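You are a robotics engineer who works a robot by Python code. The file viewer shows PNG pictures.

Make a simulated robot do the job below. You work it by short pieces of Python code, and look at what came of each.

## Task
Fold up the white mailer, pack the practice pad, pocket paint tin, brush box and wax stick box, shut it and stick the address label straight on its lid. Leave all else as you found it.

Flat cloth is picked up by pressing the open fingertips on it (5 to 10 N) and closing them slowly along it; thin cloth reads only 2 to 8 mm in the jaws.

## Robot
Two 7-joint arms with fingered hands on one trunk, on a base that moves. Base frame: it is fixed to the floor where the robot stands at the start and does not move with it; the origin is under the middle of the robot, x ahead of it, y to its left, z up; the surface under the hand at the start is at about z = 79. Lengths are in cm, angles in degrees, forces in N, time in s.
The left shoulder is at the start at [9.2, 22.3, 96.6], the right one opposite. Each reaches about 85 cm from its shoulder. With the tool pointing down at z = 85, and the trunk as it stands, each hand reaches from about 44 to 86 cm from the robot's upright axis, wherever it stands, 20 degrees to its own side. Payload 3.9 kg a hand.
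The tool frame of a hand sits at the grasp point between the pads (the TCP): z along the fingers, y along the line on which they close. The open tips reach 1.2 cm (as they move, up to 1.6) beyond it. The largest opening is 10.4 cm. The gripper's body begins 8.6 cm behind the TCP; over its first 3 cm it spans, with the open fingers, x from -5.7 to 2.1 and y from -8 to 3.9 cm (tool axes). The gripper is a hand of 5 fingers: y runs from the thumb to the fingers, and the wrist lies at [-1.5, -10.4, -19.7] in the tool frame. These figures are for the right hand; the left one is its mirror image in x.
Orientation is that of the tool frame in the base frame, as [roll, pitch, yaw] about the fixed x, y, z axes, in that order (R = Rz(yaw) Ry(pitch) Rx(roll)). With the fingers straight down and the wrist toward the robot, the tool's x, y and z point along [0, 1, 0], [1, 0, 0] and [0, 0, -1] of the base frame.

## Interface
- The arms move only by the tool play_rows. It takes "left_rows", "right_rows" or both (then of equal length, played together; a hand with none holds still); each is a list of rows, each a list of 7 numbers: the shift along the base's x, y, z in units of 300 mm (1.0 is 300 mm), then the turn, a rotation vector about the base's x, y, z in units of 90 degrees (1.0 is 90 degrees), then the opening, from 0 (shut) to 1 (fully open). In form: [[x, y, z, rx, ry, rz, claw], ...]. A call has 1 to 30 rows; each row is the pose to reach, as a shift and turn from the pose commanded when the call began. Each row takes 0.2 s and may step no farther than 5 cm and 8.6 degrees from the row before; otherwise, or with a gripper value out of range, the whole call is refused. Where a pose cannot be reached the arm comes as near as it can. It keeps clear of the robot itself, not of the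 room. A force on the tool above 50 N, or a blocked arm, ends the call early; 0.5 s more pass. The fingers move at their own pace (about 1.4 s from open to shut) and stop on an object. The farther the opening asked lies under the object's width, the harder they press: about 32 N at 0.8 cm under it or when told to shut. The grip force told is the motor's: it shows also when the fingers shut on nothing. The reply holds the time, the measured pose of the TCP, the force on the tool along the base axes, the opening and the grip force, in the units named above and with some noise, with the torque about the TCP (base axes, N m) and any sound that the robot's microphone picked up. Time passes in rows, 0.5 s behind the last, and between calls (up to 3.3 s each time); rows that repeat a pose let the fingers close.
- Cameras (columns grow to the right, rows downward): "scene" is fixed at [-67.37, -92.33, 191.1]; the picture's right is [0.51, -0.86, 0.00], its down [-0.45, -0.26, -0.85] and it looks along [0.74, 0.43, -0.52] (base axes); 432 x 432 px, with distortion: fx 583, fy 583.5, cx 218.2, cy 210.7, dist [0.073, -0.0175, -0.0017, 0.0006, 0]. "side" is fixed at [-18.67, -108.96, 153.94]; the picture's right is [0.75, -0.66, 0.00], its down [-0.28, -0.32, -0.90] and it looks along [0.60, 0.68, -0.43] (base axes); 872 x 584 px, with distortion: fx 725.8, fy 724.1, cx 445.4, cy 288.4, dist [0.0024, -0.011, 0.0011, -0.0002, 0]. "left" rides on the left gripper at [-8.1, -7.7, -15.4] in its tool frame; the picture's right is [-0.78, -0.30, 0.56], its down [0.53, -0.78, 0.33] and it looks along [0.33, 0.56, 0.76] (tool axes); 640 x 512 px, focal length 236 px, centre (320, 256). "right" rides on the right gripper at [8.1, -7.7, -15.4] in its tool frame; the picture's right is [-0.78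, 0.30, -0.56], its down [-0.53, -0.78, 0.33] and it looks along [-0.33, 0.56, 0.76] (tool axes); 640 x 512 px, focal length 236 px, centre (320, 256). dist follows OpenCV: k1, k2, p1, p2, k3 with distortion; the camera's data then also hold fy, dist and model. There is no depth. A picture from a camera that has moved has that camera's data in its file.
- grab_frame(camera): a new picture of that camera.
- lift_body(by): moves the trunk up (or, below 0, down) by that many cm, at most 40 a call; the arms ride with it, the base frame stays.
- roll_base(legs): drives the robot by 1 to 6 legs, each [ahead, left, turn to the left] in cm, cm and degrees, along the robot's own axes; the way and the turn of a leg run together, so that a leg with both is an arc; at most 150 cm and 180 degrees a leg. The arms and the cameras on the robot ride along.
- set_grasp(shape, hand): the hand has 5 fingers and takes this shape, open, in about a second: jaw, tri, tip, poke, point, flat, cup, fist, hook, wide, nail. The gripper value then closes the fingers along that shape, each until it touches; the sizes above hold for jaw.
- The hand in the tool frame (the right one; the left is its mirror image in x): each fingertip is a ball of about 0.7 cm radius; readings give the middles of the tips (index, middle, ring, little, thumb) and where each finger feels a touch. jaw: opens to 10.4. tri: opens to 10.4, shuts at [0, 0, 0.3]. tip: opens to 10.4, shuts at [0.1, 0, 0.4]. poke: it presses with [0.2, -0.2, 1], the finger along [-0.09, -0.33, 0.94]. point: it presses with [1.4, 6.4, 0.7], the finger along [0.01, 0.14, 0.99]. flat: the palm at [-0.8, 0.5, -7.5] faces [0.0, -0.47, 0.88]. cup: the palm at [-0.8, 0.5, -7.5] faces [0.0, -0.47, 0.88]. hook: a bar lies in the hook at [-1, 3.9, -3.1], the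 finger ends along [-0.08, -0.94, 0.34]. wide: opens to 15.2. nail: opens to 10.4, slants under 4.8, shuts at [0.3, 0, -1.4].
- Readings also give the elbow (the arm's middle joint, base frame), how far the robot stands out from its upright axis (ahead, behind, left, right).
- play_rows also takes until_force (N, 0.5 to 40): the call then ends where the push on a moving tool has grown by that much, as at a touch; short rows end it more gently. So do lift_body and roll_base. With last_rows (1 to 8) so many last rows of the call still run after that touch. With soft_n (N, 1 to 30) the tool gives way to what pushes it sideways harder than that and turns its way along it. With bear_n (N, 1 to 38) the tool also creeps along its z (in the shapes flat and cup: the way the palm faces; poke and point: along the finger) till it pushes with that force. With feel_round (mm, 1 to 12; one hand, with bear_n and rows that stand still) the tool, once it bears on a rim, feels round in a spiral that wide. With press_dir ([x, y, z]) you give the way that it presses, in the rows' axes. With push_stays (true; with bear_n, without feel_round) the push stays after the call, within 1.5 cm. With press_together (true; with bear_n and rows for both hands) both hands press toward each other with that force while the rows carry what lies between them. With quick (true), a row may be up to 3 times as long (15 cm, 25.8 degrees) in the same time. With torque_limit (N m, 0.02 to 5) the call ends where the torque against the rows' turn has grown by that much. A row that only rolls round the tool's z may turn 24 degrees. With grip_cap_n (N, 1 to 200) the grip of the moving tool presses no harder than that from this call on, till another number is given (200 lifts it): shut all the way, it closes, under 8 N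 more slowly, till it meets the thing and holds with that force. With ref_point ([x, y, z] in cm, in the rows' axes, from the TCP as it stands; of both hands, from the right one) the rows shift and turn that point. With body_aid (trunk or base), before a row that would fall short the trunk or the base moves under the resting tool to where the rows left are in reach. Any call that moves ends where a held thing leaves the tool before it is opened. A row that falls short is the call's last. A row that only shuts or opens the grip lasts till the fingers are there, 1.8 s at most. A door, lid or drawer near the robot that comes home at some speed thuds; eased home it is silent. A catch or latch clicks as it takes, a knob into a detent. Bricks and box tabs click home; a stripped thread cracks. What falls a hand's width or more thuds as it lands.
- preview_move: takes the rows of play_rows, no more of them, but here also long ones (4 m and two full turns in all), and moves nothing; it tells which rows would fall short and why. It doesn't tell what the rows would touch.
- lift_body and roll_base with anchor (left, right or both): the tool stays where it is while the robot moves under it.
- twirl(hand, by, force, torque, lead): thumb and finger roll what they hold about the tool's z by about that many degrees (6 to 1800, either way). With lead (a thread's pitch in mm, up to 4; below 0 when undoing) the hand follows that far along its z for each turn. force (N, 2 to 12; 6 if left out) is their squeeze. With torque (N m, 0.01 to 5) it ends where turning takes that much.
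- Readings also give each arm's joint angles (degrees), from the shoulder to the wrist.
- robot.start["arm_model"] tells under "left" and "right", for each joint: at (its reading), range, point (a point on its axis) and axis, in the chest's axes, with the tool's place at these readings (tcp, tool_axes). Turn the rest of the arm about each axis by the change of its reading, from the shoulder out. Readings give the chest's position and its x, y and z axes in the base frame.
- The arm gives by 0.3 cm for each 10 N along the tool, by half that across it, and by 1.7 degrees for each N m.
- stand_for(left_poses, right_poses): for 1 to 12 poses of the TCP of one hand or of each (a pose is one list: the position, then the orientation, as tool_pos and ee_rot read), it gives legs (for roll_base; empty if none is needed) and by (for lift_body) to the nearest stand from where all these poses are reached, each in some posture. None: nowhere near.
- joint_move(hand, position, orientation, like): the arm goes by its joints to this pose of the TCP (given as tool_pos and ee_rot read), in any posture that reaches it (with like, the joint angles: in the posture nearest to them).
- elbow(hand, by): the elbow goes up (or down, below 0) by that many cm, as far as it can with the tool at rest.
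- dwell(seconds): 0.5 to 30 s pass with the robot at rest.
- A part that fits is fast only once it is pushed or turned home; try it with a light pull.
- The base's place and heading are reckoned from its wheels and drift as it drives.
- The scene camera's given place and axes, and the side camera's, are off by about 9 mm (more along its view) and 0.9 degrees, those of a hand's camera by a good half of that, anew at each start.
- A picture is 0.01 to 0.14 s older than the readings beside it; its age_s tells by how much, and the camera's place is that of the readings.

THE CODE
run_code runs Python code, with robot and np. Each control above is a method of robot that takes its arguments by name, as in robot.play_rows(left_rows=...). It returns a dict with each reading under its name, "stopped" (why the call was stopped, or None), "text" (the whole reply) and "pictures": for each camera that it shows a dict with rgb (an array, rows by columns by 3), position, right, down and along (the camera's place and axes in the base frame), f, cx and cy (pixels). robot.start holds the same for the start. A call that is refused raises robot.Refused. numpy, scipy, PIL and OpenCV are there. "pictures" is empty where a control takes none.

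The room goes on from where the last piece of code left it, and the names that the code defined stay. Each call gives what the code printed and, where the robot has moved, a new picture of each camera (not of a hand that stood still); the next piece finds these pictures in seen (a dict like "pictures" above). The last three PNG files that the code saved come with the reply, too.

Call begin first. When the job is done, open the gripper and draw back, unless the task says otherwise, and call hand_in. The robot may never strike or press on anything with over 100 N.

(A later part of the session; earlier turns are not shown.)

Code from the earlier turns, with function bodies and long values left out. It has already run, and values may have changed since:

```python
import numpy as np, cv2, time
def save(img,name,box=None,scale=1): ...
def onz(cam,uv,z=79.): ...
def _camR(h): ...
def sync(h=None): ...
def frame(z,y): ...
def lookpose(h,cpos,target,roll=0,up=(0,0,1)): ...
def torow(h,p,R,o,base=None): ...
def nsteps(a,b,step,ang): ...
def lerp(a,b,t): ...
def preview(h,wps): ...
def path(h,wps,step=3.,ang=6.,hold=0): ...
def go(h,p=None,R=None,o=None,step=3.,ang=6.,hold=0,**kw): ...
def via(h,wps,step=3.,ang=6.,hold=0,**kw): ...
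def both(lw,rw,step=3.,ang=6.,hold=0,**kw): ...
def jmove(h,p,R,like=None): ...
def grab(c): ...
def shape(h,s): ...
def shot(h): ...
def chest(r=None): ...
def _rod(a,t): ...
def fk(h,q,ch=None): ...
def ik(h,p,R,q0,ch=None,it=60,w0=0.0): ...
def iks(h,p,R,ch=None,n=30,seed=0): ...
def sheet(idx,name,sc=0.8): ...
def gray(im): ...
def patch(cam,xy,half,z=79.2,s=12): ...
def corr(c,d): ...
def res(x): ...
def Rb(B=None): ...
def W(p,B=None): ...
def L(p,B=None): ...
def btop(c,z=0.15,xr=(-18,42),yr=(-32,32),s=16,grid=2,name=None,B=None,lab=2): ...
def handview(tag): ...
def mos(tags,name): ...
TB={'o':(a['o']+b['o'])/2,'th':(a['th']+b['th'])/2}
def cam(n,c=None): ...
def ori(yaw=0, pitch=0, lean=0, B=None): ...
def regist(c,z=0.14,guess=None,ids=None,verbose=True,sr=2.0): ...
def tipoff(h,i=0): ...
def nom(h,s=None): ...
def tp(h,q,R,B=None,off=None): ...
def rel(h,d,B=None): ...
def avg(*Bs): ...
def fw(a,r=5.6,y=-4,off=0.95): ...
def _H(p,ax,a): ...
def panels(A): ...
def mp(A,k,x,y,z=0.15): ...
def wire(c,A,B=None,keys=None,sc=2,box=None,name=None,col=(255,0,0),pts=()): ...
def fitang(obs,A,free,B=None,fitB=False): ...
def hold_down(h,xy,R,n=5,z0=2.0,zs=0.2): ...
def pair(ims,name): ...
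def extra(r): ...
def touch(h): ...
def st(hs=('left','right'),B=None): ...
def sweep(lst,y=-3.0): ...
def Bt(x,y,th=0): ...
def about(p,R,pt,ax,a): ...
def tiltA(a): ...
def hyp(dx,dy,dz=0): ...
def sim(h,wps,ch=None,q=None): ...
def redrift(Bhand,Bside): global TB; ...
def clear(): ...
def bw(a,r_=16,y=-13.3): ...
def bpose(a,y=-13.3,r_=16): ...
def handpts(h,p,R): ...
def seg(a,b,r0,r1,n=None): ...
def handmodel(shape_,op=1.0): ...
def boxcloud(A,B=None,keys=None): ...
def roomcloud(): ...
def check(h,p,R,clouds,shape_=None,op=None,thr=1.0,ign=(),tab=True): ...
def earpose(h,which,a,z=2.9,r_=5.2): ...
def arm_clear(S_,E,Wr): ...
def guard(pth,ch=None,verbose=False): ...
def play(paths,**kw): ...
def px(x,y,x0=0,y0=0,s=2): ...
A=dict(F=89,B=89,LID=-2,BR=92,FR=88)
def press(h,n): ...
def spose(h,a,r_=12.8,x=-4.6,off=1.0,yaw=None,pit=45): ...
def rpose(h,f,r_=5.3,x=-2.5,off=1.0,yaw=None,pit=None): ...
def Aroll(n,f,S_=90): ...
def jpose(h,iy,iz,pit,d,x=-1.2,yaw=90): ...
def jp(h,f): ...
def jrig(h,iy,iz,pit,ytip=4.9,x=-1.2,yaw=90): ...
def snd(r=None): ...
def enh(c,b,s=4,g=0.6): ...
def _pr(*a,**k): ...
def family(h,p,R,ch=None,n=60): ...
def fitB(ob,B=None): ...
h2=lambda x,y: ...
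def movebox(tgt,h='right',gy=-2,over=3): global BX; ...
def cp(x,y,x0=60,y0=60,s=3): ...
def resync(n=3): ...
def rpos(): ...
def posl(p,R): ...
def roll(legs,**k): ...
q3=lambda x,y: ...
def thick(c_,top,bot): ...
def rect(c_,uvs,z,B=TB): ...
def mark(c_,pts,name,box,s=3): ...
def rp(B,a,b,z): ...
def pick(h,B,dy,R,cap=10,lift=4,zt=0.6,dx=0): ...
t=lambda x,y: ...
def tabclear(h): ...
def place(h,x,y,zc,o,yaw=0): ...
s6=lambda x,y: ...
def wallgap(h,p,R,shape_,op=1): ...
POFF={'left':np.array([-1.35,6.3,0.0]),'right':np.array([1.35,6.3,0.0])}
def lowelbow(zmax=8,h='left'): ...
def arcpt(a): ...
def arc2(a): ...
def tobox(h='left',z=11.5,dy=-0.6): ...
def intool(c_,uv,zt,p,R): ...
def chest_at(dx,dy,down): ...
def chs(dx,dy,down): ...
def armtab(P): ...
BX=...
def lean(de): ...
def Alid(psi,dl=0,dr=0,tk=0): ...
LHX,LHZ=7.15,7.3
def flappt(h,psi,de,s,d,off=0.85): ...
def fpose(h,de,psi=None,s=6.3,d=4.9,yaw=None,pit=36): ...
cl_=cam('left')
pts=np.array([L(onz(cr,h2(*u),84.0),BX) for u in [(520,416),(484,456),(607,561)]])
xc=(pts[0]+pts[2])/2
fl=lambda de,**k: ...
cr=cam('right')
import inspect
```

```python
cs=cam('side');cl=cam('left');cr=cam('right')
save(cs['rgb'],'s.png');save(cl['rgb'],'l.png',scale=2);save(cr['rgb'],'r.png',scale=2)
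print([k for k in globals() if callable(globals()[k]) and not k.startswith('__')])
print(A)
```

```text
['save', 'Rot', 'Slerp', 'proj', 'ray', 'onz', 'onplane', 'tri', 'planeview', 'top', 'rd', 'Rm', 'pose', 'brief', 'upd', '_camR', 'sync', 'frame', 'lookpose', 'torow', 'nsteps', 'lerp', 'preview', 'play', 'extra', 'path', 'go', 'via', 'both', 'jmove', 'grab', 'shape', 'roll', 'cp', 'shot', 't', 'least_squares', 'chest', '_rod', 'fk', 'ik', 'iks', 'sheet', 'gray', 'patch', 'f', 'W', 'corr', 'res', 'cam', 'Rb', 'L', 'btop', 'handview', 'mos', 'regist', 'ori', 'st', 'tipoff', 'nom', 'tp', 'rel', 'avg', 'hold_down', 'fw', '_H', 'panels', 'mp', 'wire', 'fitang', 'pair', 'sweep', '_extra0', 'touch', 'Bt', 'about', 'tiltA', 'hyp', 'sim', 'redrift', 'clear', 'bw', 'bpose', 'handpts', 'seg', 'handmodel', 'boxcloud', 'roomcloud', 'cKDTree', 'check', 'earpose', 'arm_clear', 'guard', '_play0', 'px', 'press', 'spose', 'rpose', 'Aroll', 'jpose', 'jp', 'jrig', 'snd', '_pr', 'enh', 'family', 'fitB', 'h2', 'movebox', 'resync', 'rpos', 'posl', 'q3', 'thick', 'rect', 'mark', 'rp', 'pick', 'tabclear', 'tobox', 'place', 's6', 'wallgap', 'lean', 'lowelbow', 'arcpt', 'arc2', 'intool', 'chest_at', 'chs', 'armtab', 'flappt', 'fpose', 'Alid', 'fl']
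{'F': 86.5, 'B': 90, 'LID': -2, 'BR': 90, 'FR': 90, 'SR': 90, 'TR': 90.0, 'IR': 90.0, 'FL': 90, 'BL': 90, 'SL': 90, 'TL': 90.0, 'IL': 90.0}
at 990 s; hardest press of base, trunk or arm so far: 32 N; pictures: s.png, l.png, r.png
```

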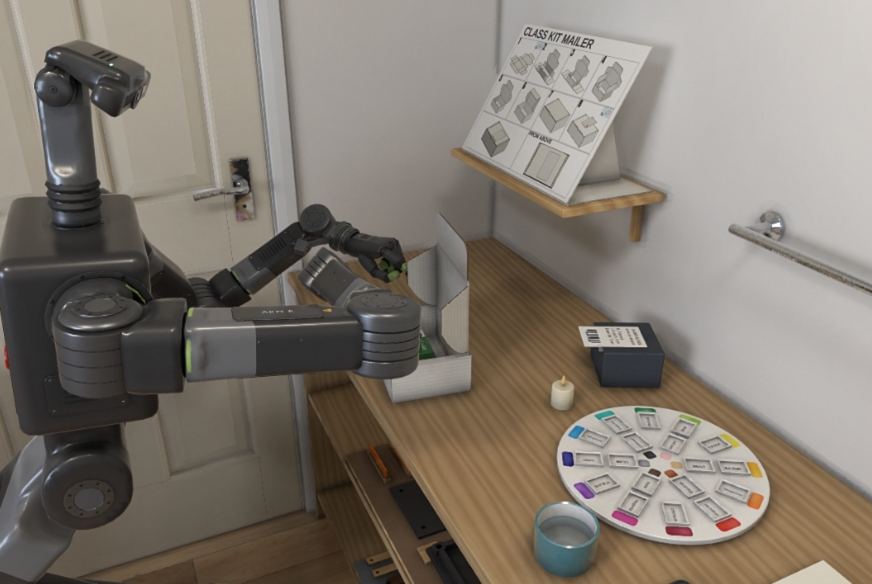

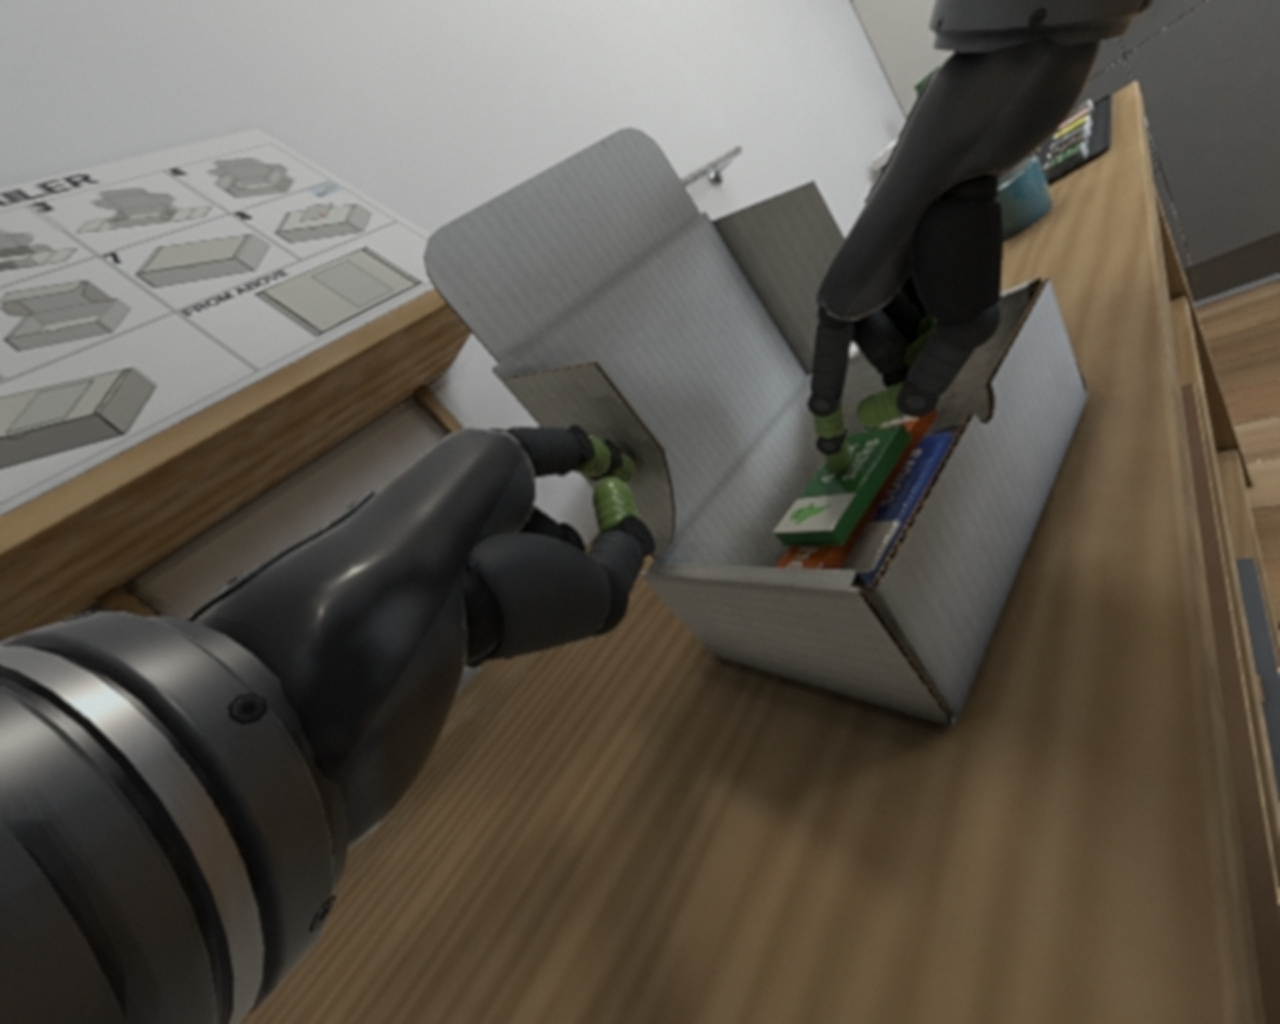

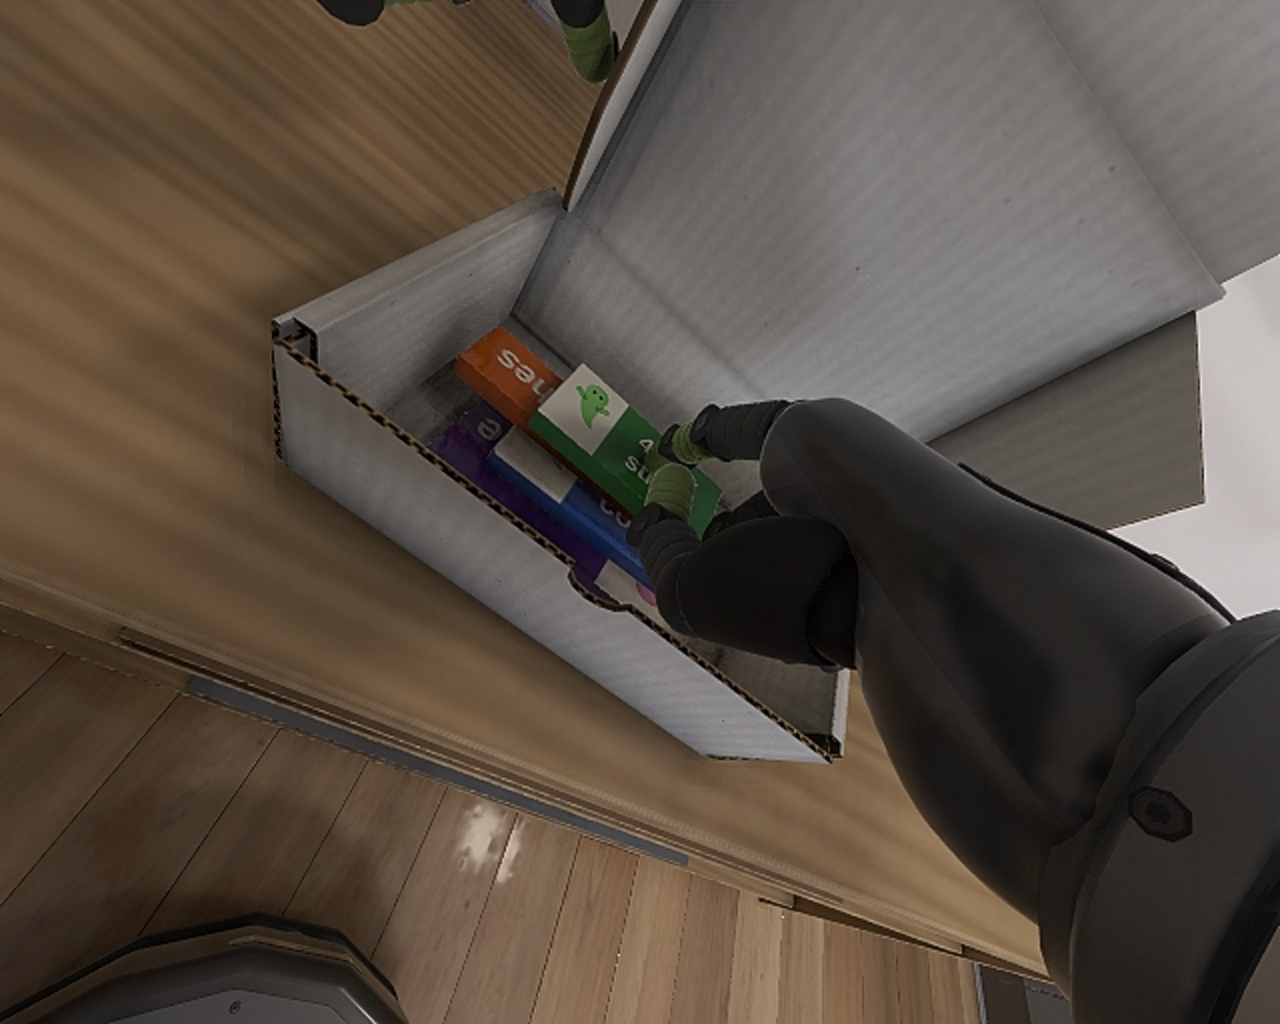

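```python
via('left',[fl(d) for d in (92,85,78,70,62,54)],step=0.7,hold=2)
st()
cs=cam('side');cl=cam('left');cr=cam('right')
save(cs['rgb'],'s.png',(330,190,530,420),4)
wire(cl,Alid(1,68,70),sc=2,name='l.png');wire(cr,Alid(1,68,70),sc=2,name='r.png')
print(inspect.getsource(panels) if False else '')
```

```text
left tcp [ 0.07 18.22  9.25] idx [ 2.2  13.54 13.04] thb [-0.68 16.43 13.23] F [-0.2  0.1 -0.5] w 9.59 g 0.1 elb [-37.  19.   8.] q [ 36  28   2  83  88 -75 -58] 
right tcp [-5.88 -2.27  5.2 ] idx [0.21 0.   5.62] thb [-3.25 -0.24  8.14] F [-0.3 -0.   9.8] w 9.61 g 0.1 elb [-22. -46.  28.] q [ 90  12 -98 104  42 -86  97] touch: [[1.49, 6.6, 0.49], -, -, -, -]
at 992 s; hardest press of base, trunk or arm so far: 32 N; pictures: scene, right, left, side, s.png, l.png, r.png
```

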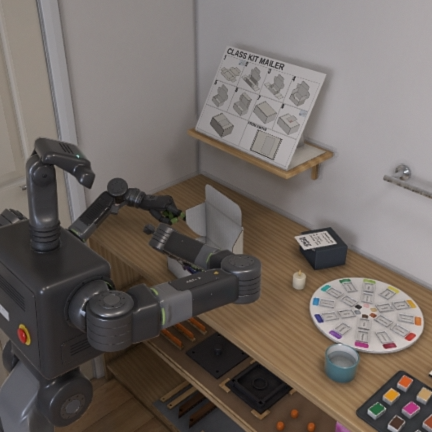

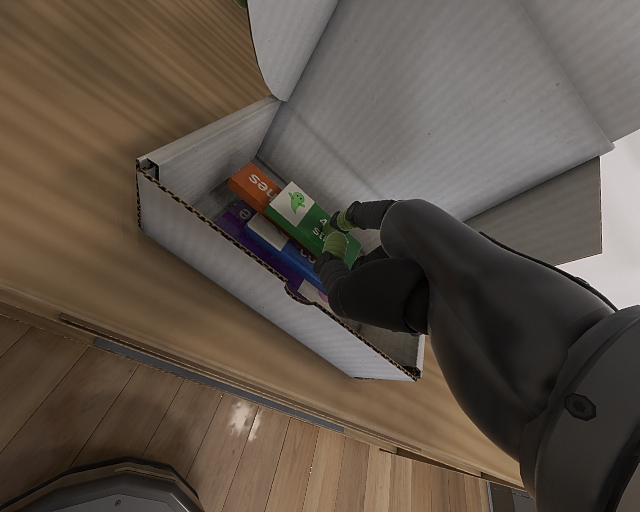

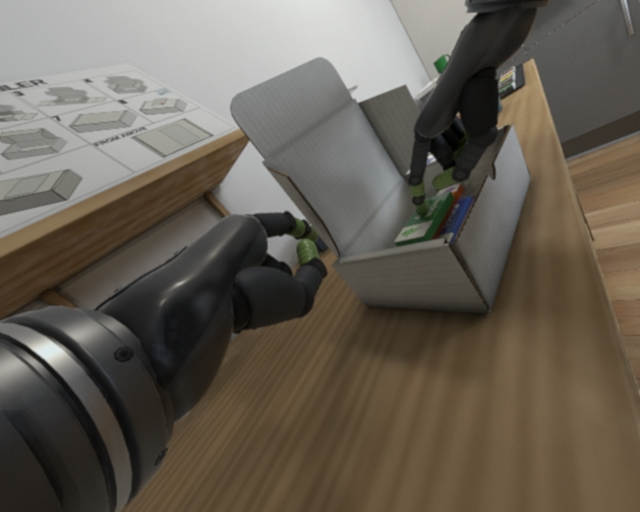

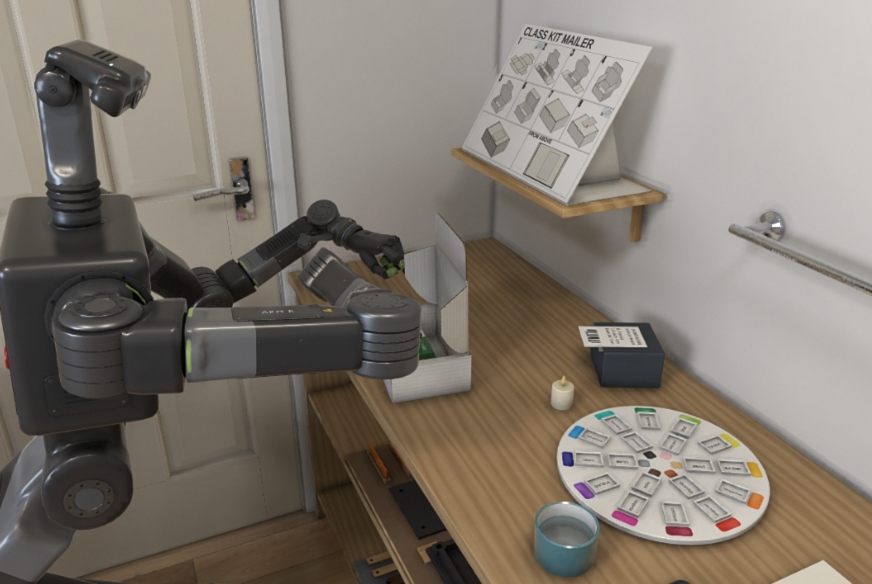

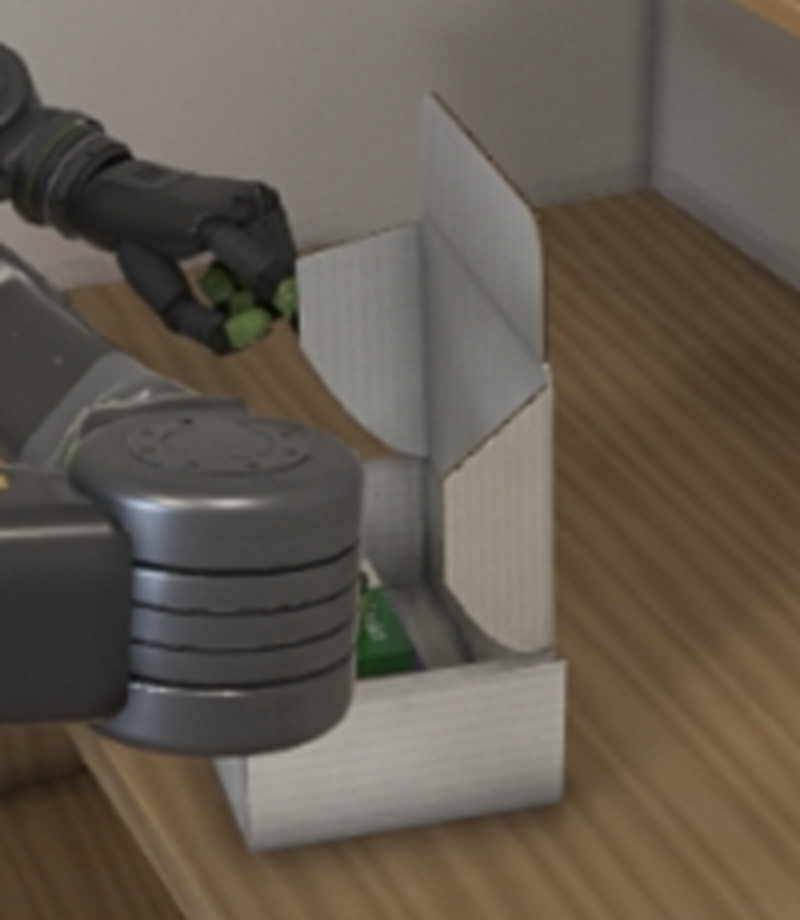

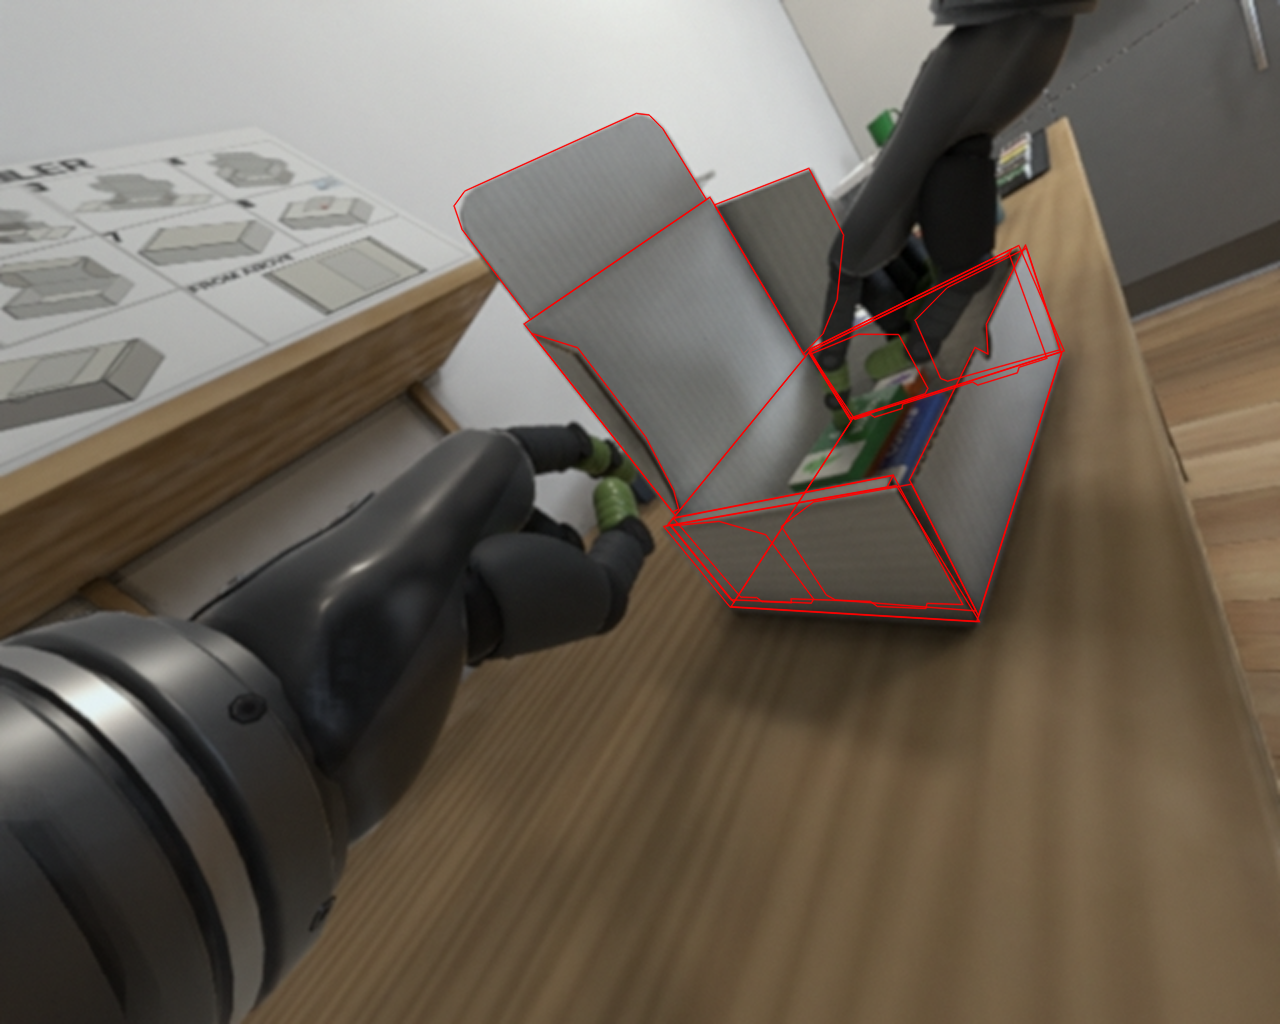

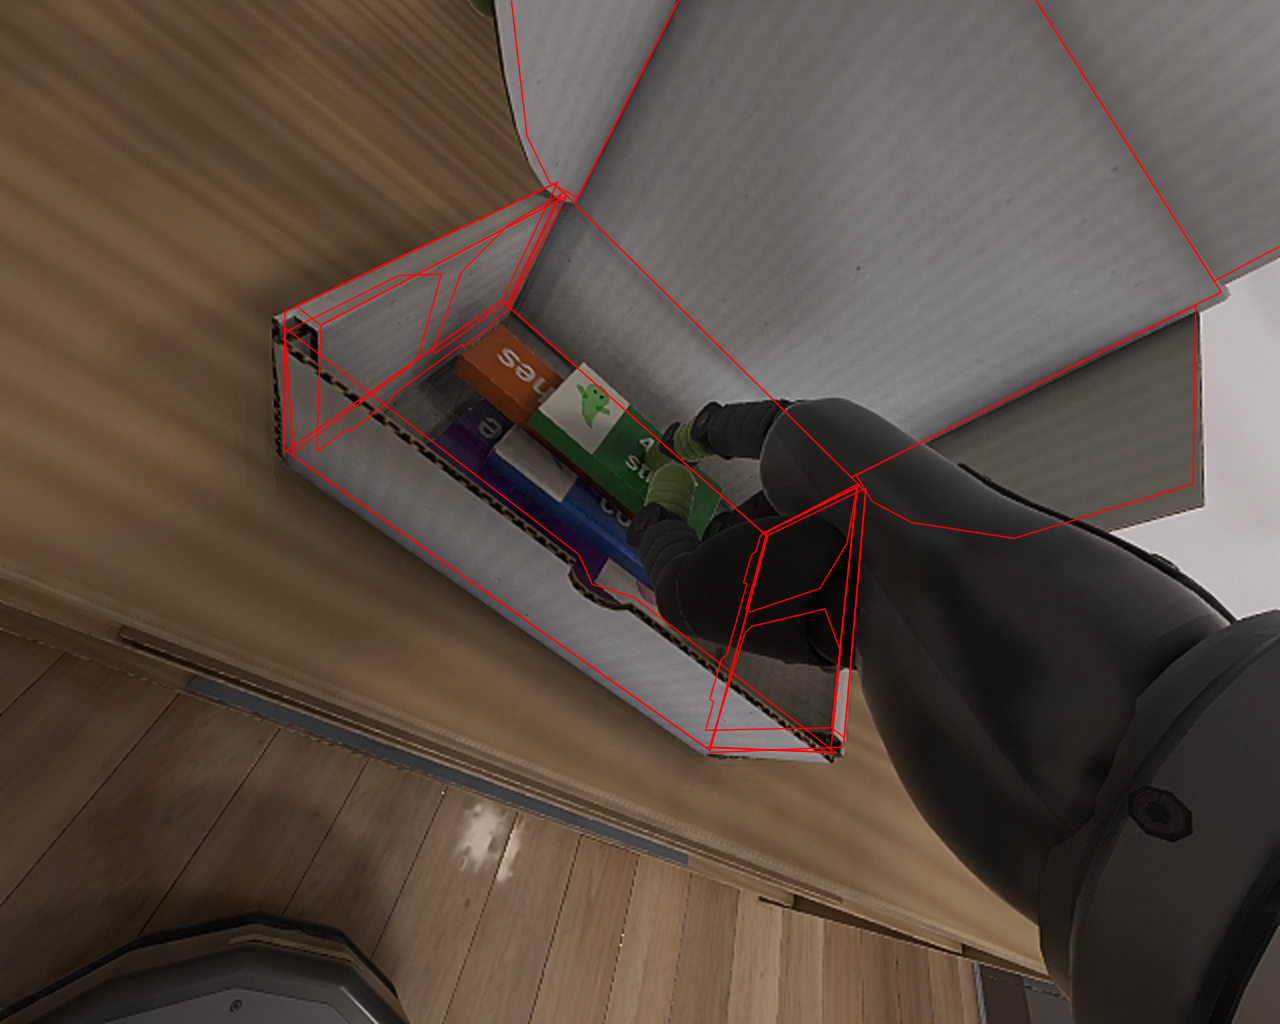

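```python
def g1(h,psi,de,s=9.3,d=4.1,yaw=28,pit=28,off=0.85):
    sg=-1 if h=='right' else 1
    return tp(h,flappt(h,psi,de,s,d,off),ori(-sg*yaw,pit),off=POFF[h])
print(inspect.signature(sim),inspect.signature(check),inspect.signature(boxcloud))
for yaw,pit in[(28,28),(20,25),(35,25),(35,35),(15,35)]:
    print('---',yaw,pit)
    for h in('left','right'):
        w=[g1(h,0,55,yaw=yaw,pit=pit),g1(h,0,95,yaw=yaw,pit=pit),g1(h,28,95,yaw=yaw,pit=pit),g1(h,56,95,yaw=yaw,pit=pit)]
        if h=='right': w=[tp(h,[-3,-3,16],ori(8,2),off=POFF[h]),tp(h,[-6,-13,18],ori(yaw,pit),off=POFF[h])]+w
        sim(h,w)
```

```text
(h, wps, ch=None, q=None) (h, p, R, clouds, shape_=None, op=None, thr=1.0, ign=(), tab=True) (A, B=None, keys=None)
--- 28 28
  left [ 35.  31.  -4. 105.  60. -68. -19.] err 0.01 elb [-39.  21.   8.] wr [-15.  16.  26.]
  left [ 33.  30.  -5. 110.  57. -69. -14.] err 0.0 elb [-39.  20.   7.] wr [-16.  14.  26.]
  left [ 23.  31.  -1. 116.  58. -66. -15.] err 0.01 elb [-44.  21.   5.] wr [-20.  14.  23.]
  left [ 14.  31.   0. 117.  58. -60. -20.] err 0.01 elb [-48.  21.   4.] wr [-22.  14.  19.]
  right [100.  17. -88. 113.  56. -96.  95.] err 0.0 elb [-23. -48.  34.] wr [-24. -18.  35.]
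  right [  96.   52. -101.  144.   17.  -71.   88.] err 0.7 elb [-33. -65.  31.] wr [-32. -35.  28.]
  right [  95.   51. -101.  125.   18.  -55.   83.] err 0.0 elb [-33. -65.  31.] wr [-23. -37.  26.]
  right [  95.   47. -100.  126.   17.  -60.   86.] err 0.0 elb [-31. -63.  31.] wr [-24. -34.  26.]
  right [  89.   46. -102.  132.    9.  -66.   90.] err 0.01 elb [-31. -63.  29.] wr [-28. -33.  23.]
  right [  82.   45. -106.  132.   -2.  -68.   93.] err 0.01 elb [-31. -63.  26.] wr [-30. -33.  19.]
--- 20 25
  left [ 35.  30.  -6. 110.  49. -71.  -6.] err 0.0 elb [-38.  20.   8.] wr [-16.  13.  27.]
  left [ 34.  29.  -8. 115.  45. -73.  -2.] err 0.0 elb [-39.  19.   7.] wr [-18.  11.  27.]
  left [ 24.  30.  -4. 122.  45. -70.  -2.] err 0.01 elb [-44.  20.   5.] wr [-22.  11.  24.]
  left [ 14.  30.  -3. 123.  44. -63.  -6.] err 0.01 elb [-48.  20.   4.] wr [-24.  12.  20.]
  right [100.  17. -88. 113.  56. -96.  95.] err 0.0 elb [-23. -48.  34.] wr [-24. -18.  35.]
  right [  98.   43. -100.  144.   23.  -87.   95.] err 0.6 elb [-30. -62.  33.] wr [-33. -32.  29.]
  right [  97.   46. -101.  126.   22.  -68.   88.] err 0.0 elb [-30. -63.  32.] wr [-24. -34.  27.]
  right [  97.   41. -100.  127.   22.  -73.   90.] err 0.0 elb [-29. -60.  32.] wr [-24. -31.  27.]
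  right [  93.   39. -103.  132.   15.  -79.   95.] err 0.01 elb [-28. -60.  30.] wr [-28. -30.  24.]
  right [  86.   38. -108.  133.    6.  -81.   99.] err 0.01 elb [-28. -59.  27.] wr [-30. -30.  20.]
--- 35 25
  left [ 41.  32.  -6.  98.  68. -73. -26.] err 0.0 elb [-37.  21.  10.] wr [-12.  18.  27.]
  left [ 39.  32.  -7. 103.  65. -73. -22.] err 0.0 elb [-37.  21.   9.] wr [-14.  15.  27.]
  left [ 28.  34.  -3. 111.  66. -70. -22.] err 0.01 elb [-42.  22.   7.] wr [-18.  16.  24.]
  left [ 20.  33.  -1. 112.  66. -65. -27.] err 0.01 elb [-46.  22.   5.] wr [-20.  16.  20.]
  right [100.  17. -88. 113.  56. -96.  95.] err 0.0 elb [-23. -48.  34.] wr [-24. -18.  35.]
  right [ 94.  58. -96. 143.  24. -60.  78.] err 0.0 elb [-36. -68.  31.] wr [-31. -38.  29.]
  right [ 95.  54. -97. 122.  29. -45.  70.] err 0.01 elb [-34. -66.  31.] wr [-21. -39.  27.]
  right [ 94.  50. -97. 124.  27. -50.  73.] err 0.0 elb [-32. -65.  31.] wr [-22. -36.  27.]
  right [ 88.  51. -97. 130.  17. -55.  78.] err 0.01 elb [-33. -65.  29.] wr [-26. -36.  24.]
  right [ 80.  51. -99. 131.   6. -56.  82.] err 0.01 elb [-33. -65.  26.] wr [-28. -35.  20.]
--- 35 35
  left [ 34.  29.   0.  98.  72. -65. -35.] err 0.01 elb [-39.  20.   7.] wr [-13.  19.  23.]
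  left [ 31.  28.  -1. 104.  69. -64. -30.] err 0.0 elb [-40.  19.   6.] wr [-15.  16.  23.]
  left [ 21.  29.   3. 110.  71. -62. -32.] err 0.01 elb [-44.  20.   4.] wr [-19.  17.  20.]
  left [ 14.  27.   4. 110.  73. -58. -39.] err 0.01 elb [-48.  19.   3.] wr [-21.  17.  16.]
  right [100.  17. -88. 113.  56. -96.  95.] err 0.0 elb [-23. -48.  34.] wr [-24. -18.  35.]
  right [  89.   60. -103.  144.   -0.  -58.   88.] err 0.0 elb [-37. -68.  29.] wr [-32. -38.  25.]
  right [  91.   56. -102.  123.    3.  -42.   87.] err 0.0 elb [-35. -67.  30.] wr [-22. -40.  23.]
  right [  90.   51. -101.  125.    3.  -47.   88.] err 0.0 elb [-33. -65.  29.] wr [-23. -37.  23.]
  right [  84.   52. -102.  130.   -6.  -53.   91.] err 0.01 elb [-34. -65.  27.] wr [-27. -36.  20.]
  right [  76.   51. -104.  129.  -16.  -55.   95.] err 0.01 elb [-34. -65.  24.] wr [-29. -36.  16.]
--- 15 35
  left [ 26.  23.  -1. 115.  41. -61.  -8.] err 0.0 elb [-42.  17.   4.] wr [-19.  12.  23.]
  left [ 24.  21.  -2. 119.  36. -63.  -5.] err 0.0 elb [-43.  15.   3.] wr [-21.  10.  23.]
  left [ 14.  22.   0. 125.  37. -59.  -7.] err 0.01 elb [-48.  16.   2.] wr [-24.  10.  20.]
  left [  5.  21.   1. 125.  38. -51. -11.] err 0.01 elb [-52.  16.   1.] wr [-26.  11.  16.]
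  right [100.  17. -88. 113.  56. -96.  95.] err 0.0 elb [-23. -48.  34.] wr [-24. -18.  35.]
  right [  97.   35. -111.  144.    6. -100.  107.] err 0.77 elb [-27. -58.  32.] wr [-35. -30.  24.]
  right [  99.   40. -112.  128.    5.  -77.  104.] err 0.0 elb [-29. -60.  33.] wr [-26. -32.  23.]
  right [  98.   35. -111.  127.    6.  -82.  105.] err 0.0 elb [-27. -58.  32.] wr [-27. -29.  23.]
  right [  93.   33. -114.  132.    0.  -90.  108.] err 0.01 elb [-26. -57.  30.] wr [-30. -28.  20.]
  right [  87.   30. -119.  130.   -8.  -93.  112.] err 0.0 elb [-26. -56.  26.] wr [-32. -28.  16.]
at 992 s; hardest press of base, trunk or arm so far: 32 N; pictures: none, as the robot has not moved
```

```python
cl_=boxcloud(Alid(1,67,68))
wr=[tp('right',[0,0,8],ori(8,2),off=POFF['right']),tp('right',[-1,-2,15],ori(10,6),off=POFF['right']),tp('right',[-1.5,-8,16.5],ori(22,18),off=POFF['right']),tp('right',[-1.5,-15,16.6],ori(28,26),off=POFF['right']),g1('right',1,50)]
for w in wr: print(check('right',*w,cl_,thr=1.5))
sim('right',wr)
wl=[g1('left',1,45),g1('left',1,50)]
for w in wl: print(check('left',*w,cl_,thr=1.5))
for ps,de in[(0,95),(30,95),(56,95)]:
    c_=boxcloud(Alid(ps,de,de))
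    for h in('left','right'):print(ps,h,check(h,*g1(h,ps,de),c_,thr=1.2))
```

```text
[]
[]
[]
[]
['itip-DR 1.4', 'idx-DR 1.5']
  right [ 93.  12. -95. 103.  47. -87.  94.] err 0.0 elb [-22. -46.  30.] wr [-21. -15.  27.]
  right [ 99.  17. -91. 112.  50. -91.  94.] err 0.01 elb [-23. -48.  33.] wr [-23. -18.  33.]
  right [ 98.  36. -96. 130.  33. -79.  88.] err 0.01 elb [-27. -58.  33.] wr [-27. -28.  30.]
  right [  95.   57. -100.  138.   19.  -61.   83.] err 0.0 elb [-35. -67.  31.] wr [-29. -38.  27.]
  right [  94.   52. -100.  125.   18.  -55.   82.] err 0.0 elb [-33. -65.  31.] wr [-23. -37.  26.]
[]
['itip-DL 1.4', 'idx-DL 1.4']
0 left ['itip-DL 0.2', 'idx-DL 0.6']
0 right ['itip-DR 0.2', 'idx-DR 0.6']
30 left ['itip-DL 0.2', 'idx-DL 0.6']
30 right ['itip-DR 0.2', 'idx-DR 0.6']
56 left ['itip-SL 1.0', 'itip-TL 0.9', 'itip-IL 0.9', 'itip-DL 0.2', 'idx-DL 0.5']
56 right ['itip-SR 1.0', 'itip-TR 0.9', 'itip-IR 0.9', 'itip-DR 0.2', 'idx-DR 0.5']
at 992 s; hardest press of base, trunk or arm so far: 32 N; pictures: none, as the robot has not moved
```

```python
via('right',wr[:1],step=0.8)
via('right',wr[1:],step=2,hold=1)
via('left',wl,step=1.5,hold=2)
st()
cs=cam('side');cl=cam('left');cr=cam('right')
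wire(cl,Alid(1,66,68),sc=2,name='l.png');wire(cr,Alid(1,66,68),sc=2,name='r.png')
```

```text
left tcp [ 0.14 16.93 13.61] idx [ 4.27 13.09 16.61] thb [ 0.6  14.68 17.4 ] F [0.2 0.  0.1] w 9.59 g 0.1 elb [-38.  20.   8.] q [ 35  30  -2 105  60 -69 -20] 
right tcp [  0.21 -16.97  13.66] idx [  4.53 -13.12  16.63] thb [  0.71 -14.83  17.51] F [ 0.2  0.5 -0. ] w 0.02 g 0.1 elb [-33. -66.  31.] q [ 93  52 -99 126  18 -55  82]
at 999 s; hardest press of base, trunk or arm so far: 32 N; pictures: scene, right, left, side, l.png, r.png
```

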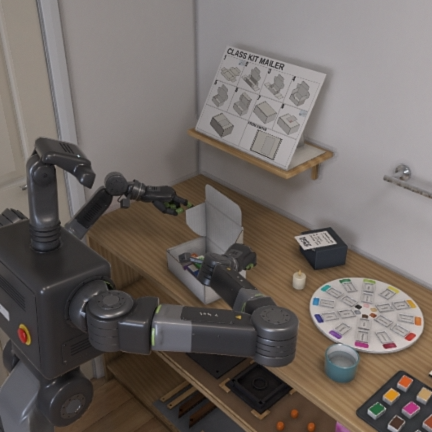

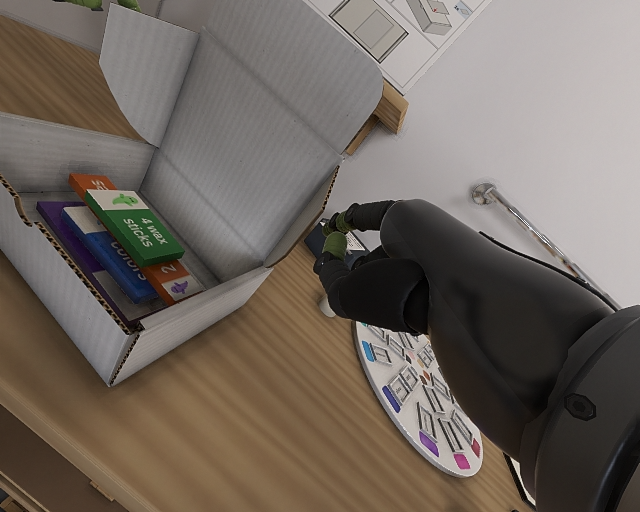

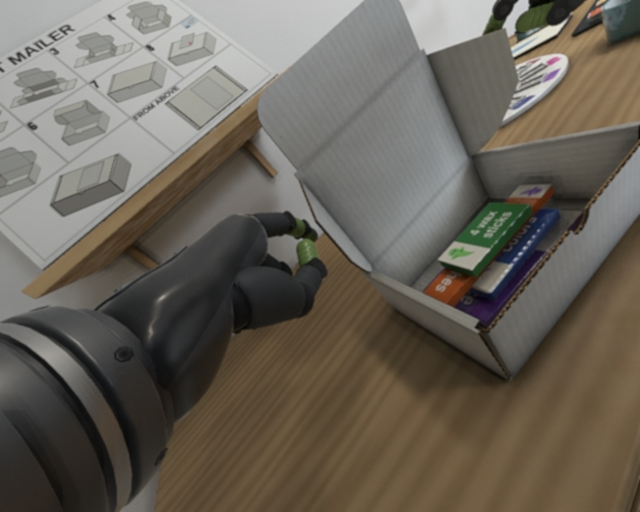

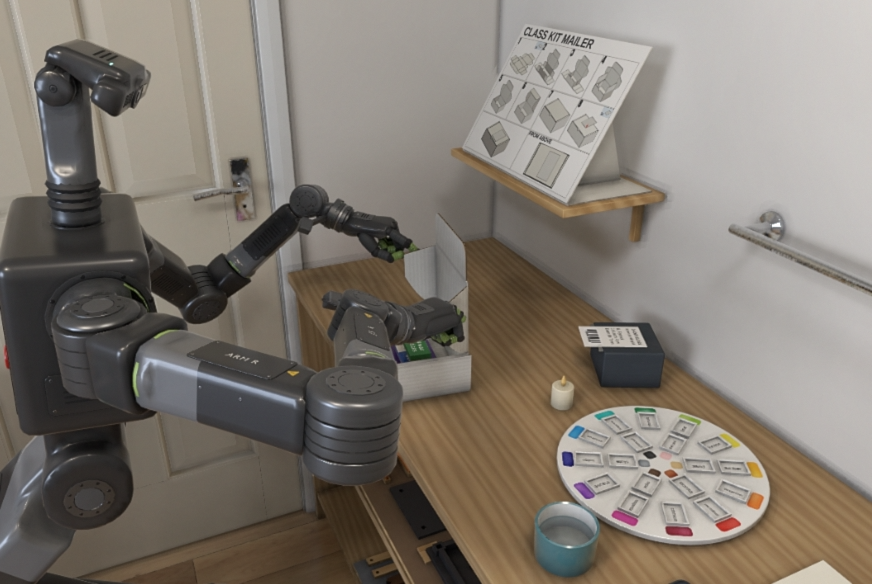

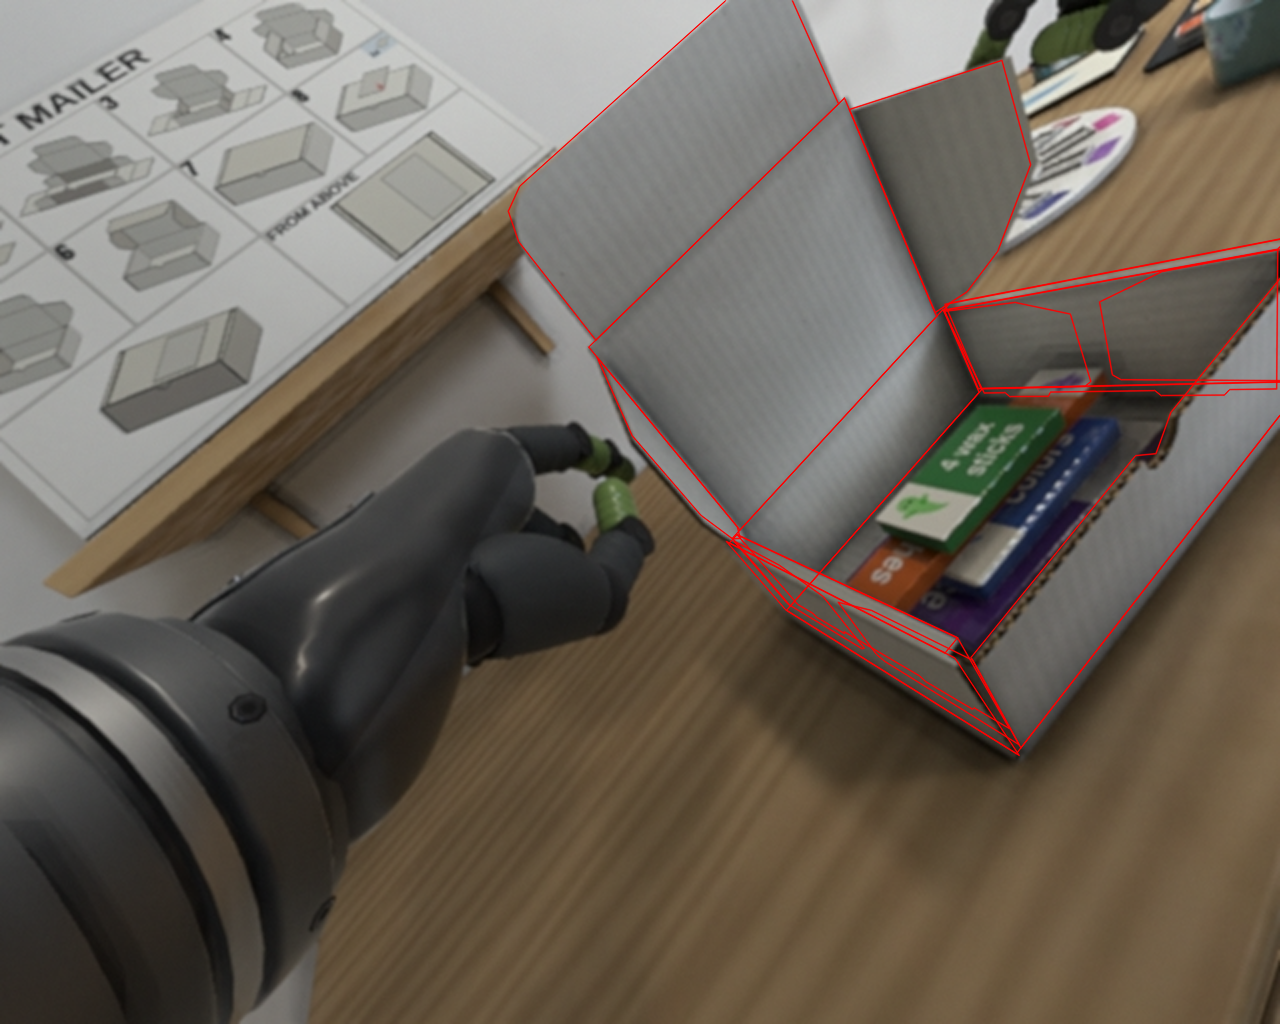

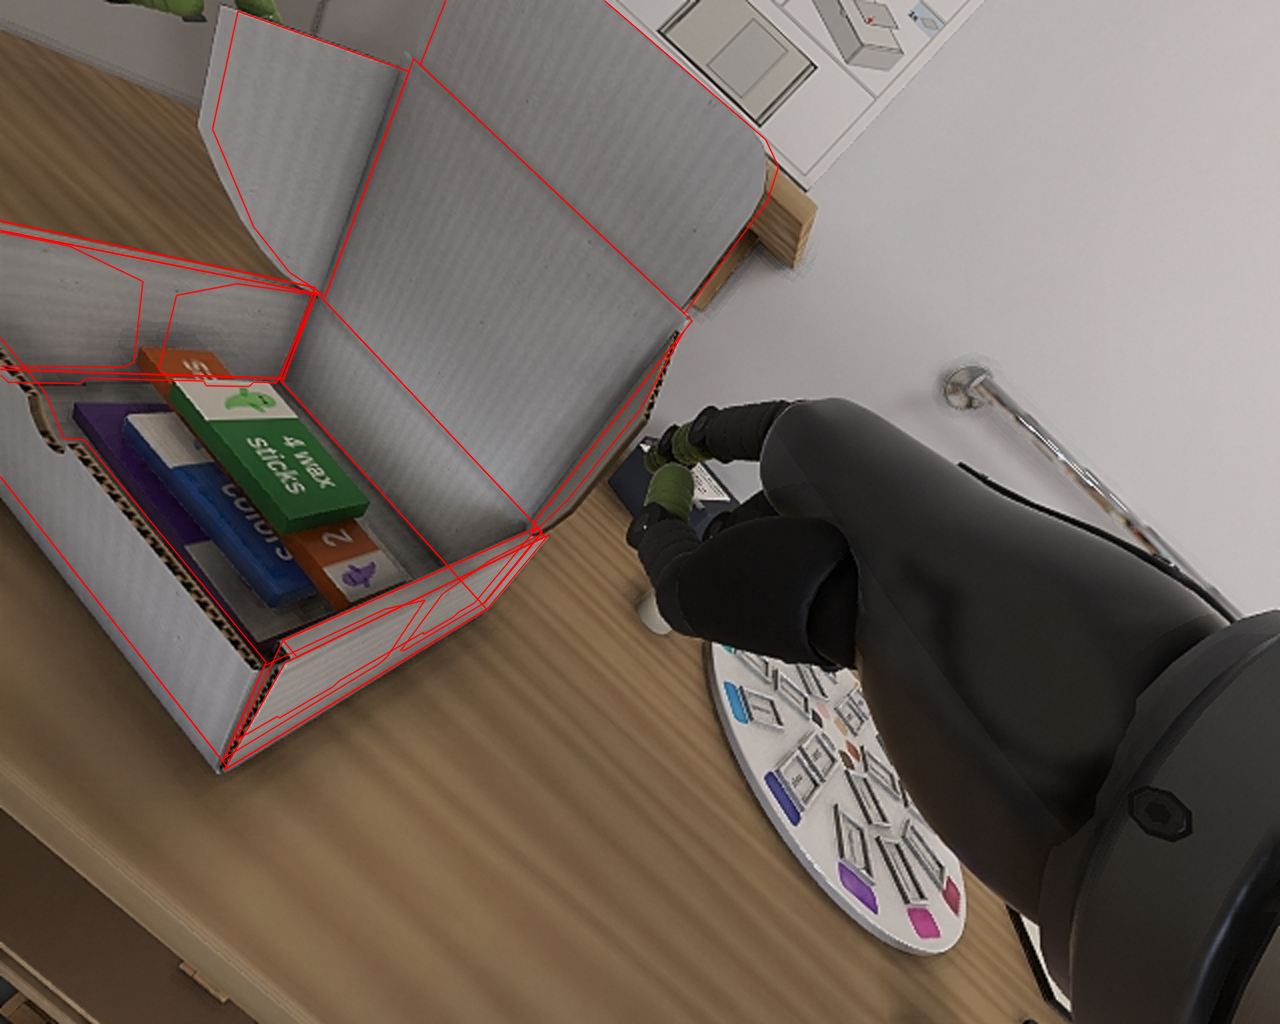

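```python
LHX=7.0
ds=(58,66,74,82,89,95)
both([g1('left',1,d) for d in ds],[g1('right',1,d) for d in ds],step=0.5,hold=3)
st()
cs=cam('side');cl=cam('left');cr=cam('right')
wire(cl,Alid(1,95,95),sc=2,name='l.png');wire(cr,Alid(1,95,95),sc=2,name='r.png')
```

```text
left tcp [-1.64 14.21 13.67] idx [ 2.51 10.41 16.54] thb [-1.17 11.98 17.47] F [ 0.6  2.  -0.6] w 9.59 g 0.0 elb [-39.  20.   7.] q [ 32  29  -4 111  57 -70 -14] touch: [[-1.86, 6.68, 0.5], -, -, -, -]
right tcp [ -1.57 -14.34  13.58] idx [  2.58 -10.53  16.49] thb [ -1.07 -12.21  17.43] F [-0.  -1.6  0.1] w 9.59 g 0.2 elb [-31. -63.  30.] q [ 92  47 -98 128  17 -62  84] touch: [[1.74, 6.73, 0.58], -, -, -, -]
at 1002 s; hardest press of base, trunk or arm so far: 32 N; pictures: scene, right, left, side, l.png, r.png
```

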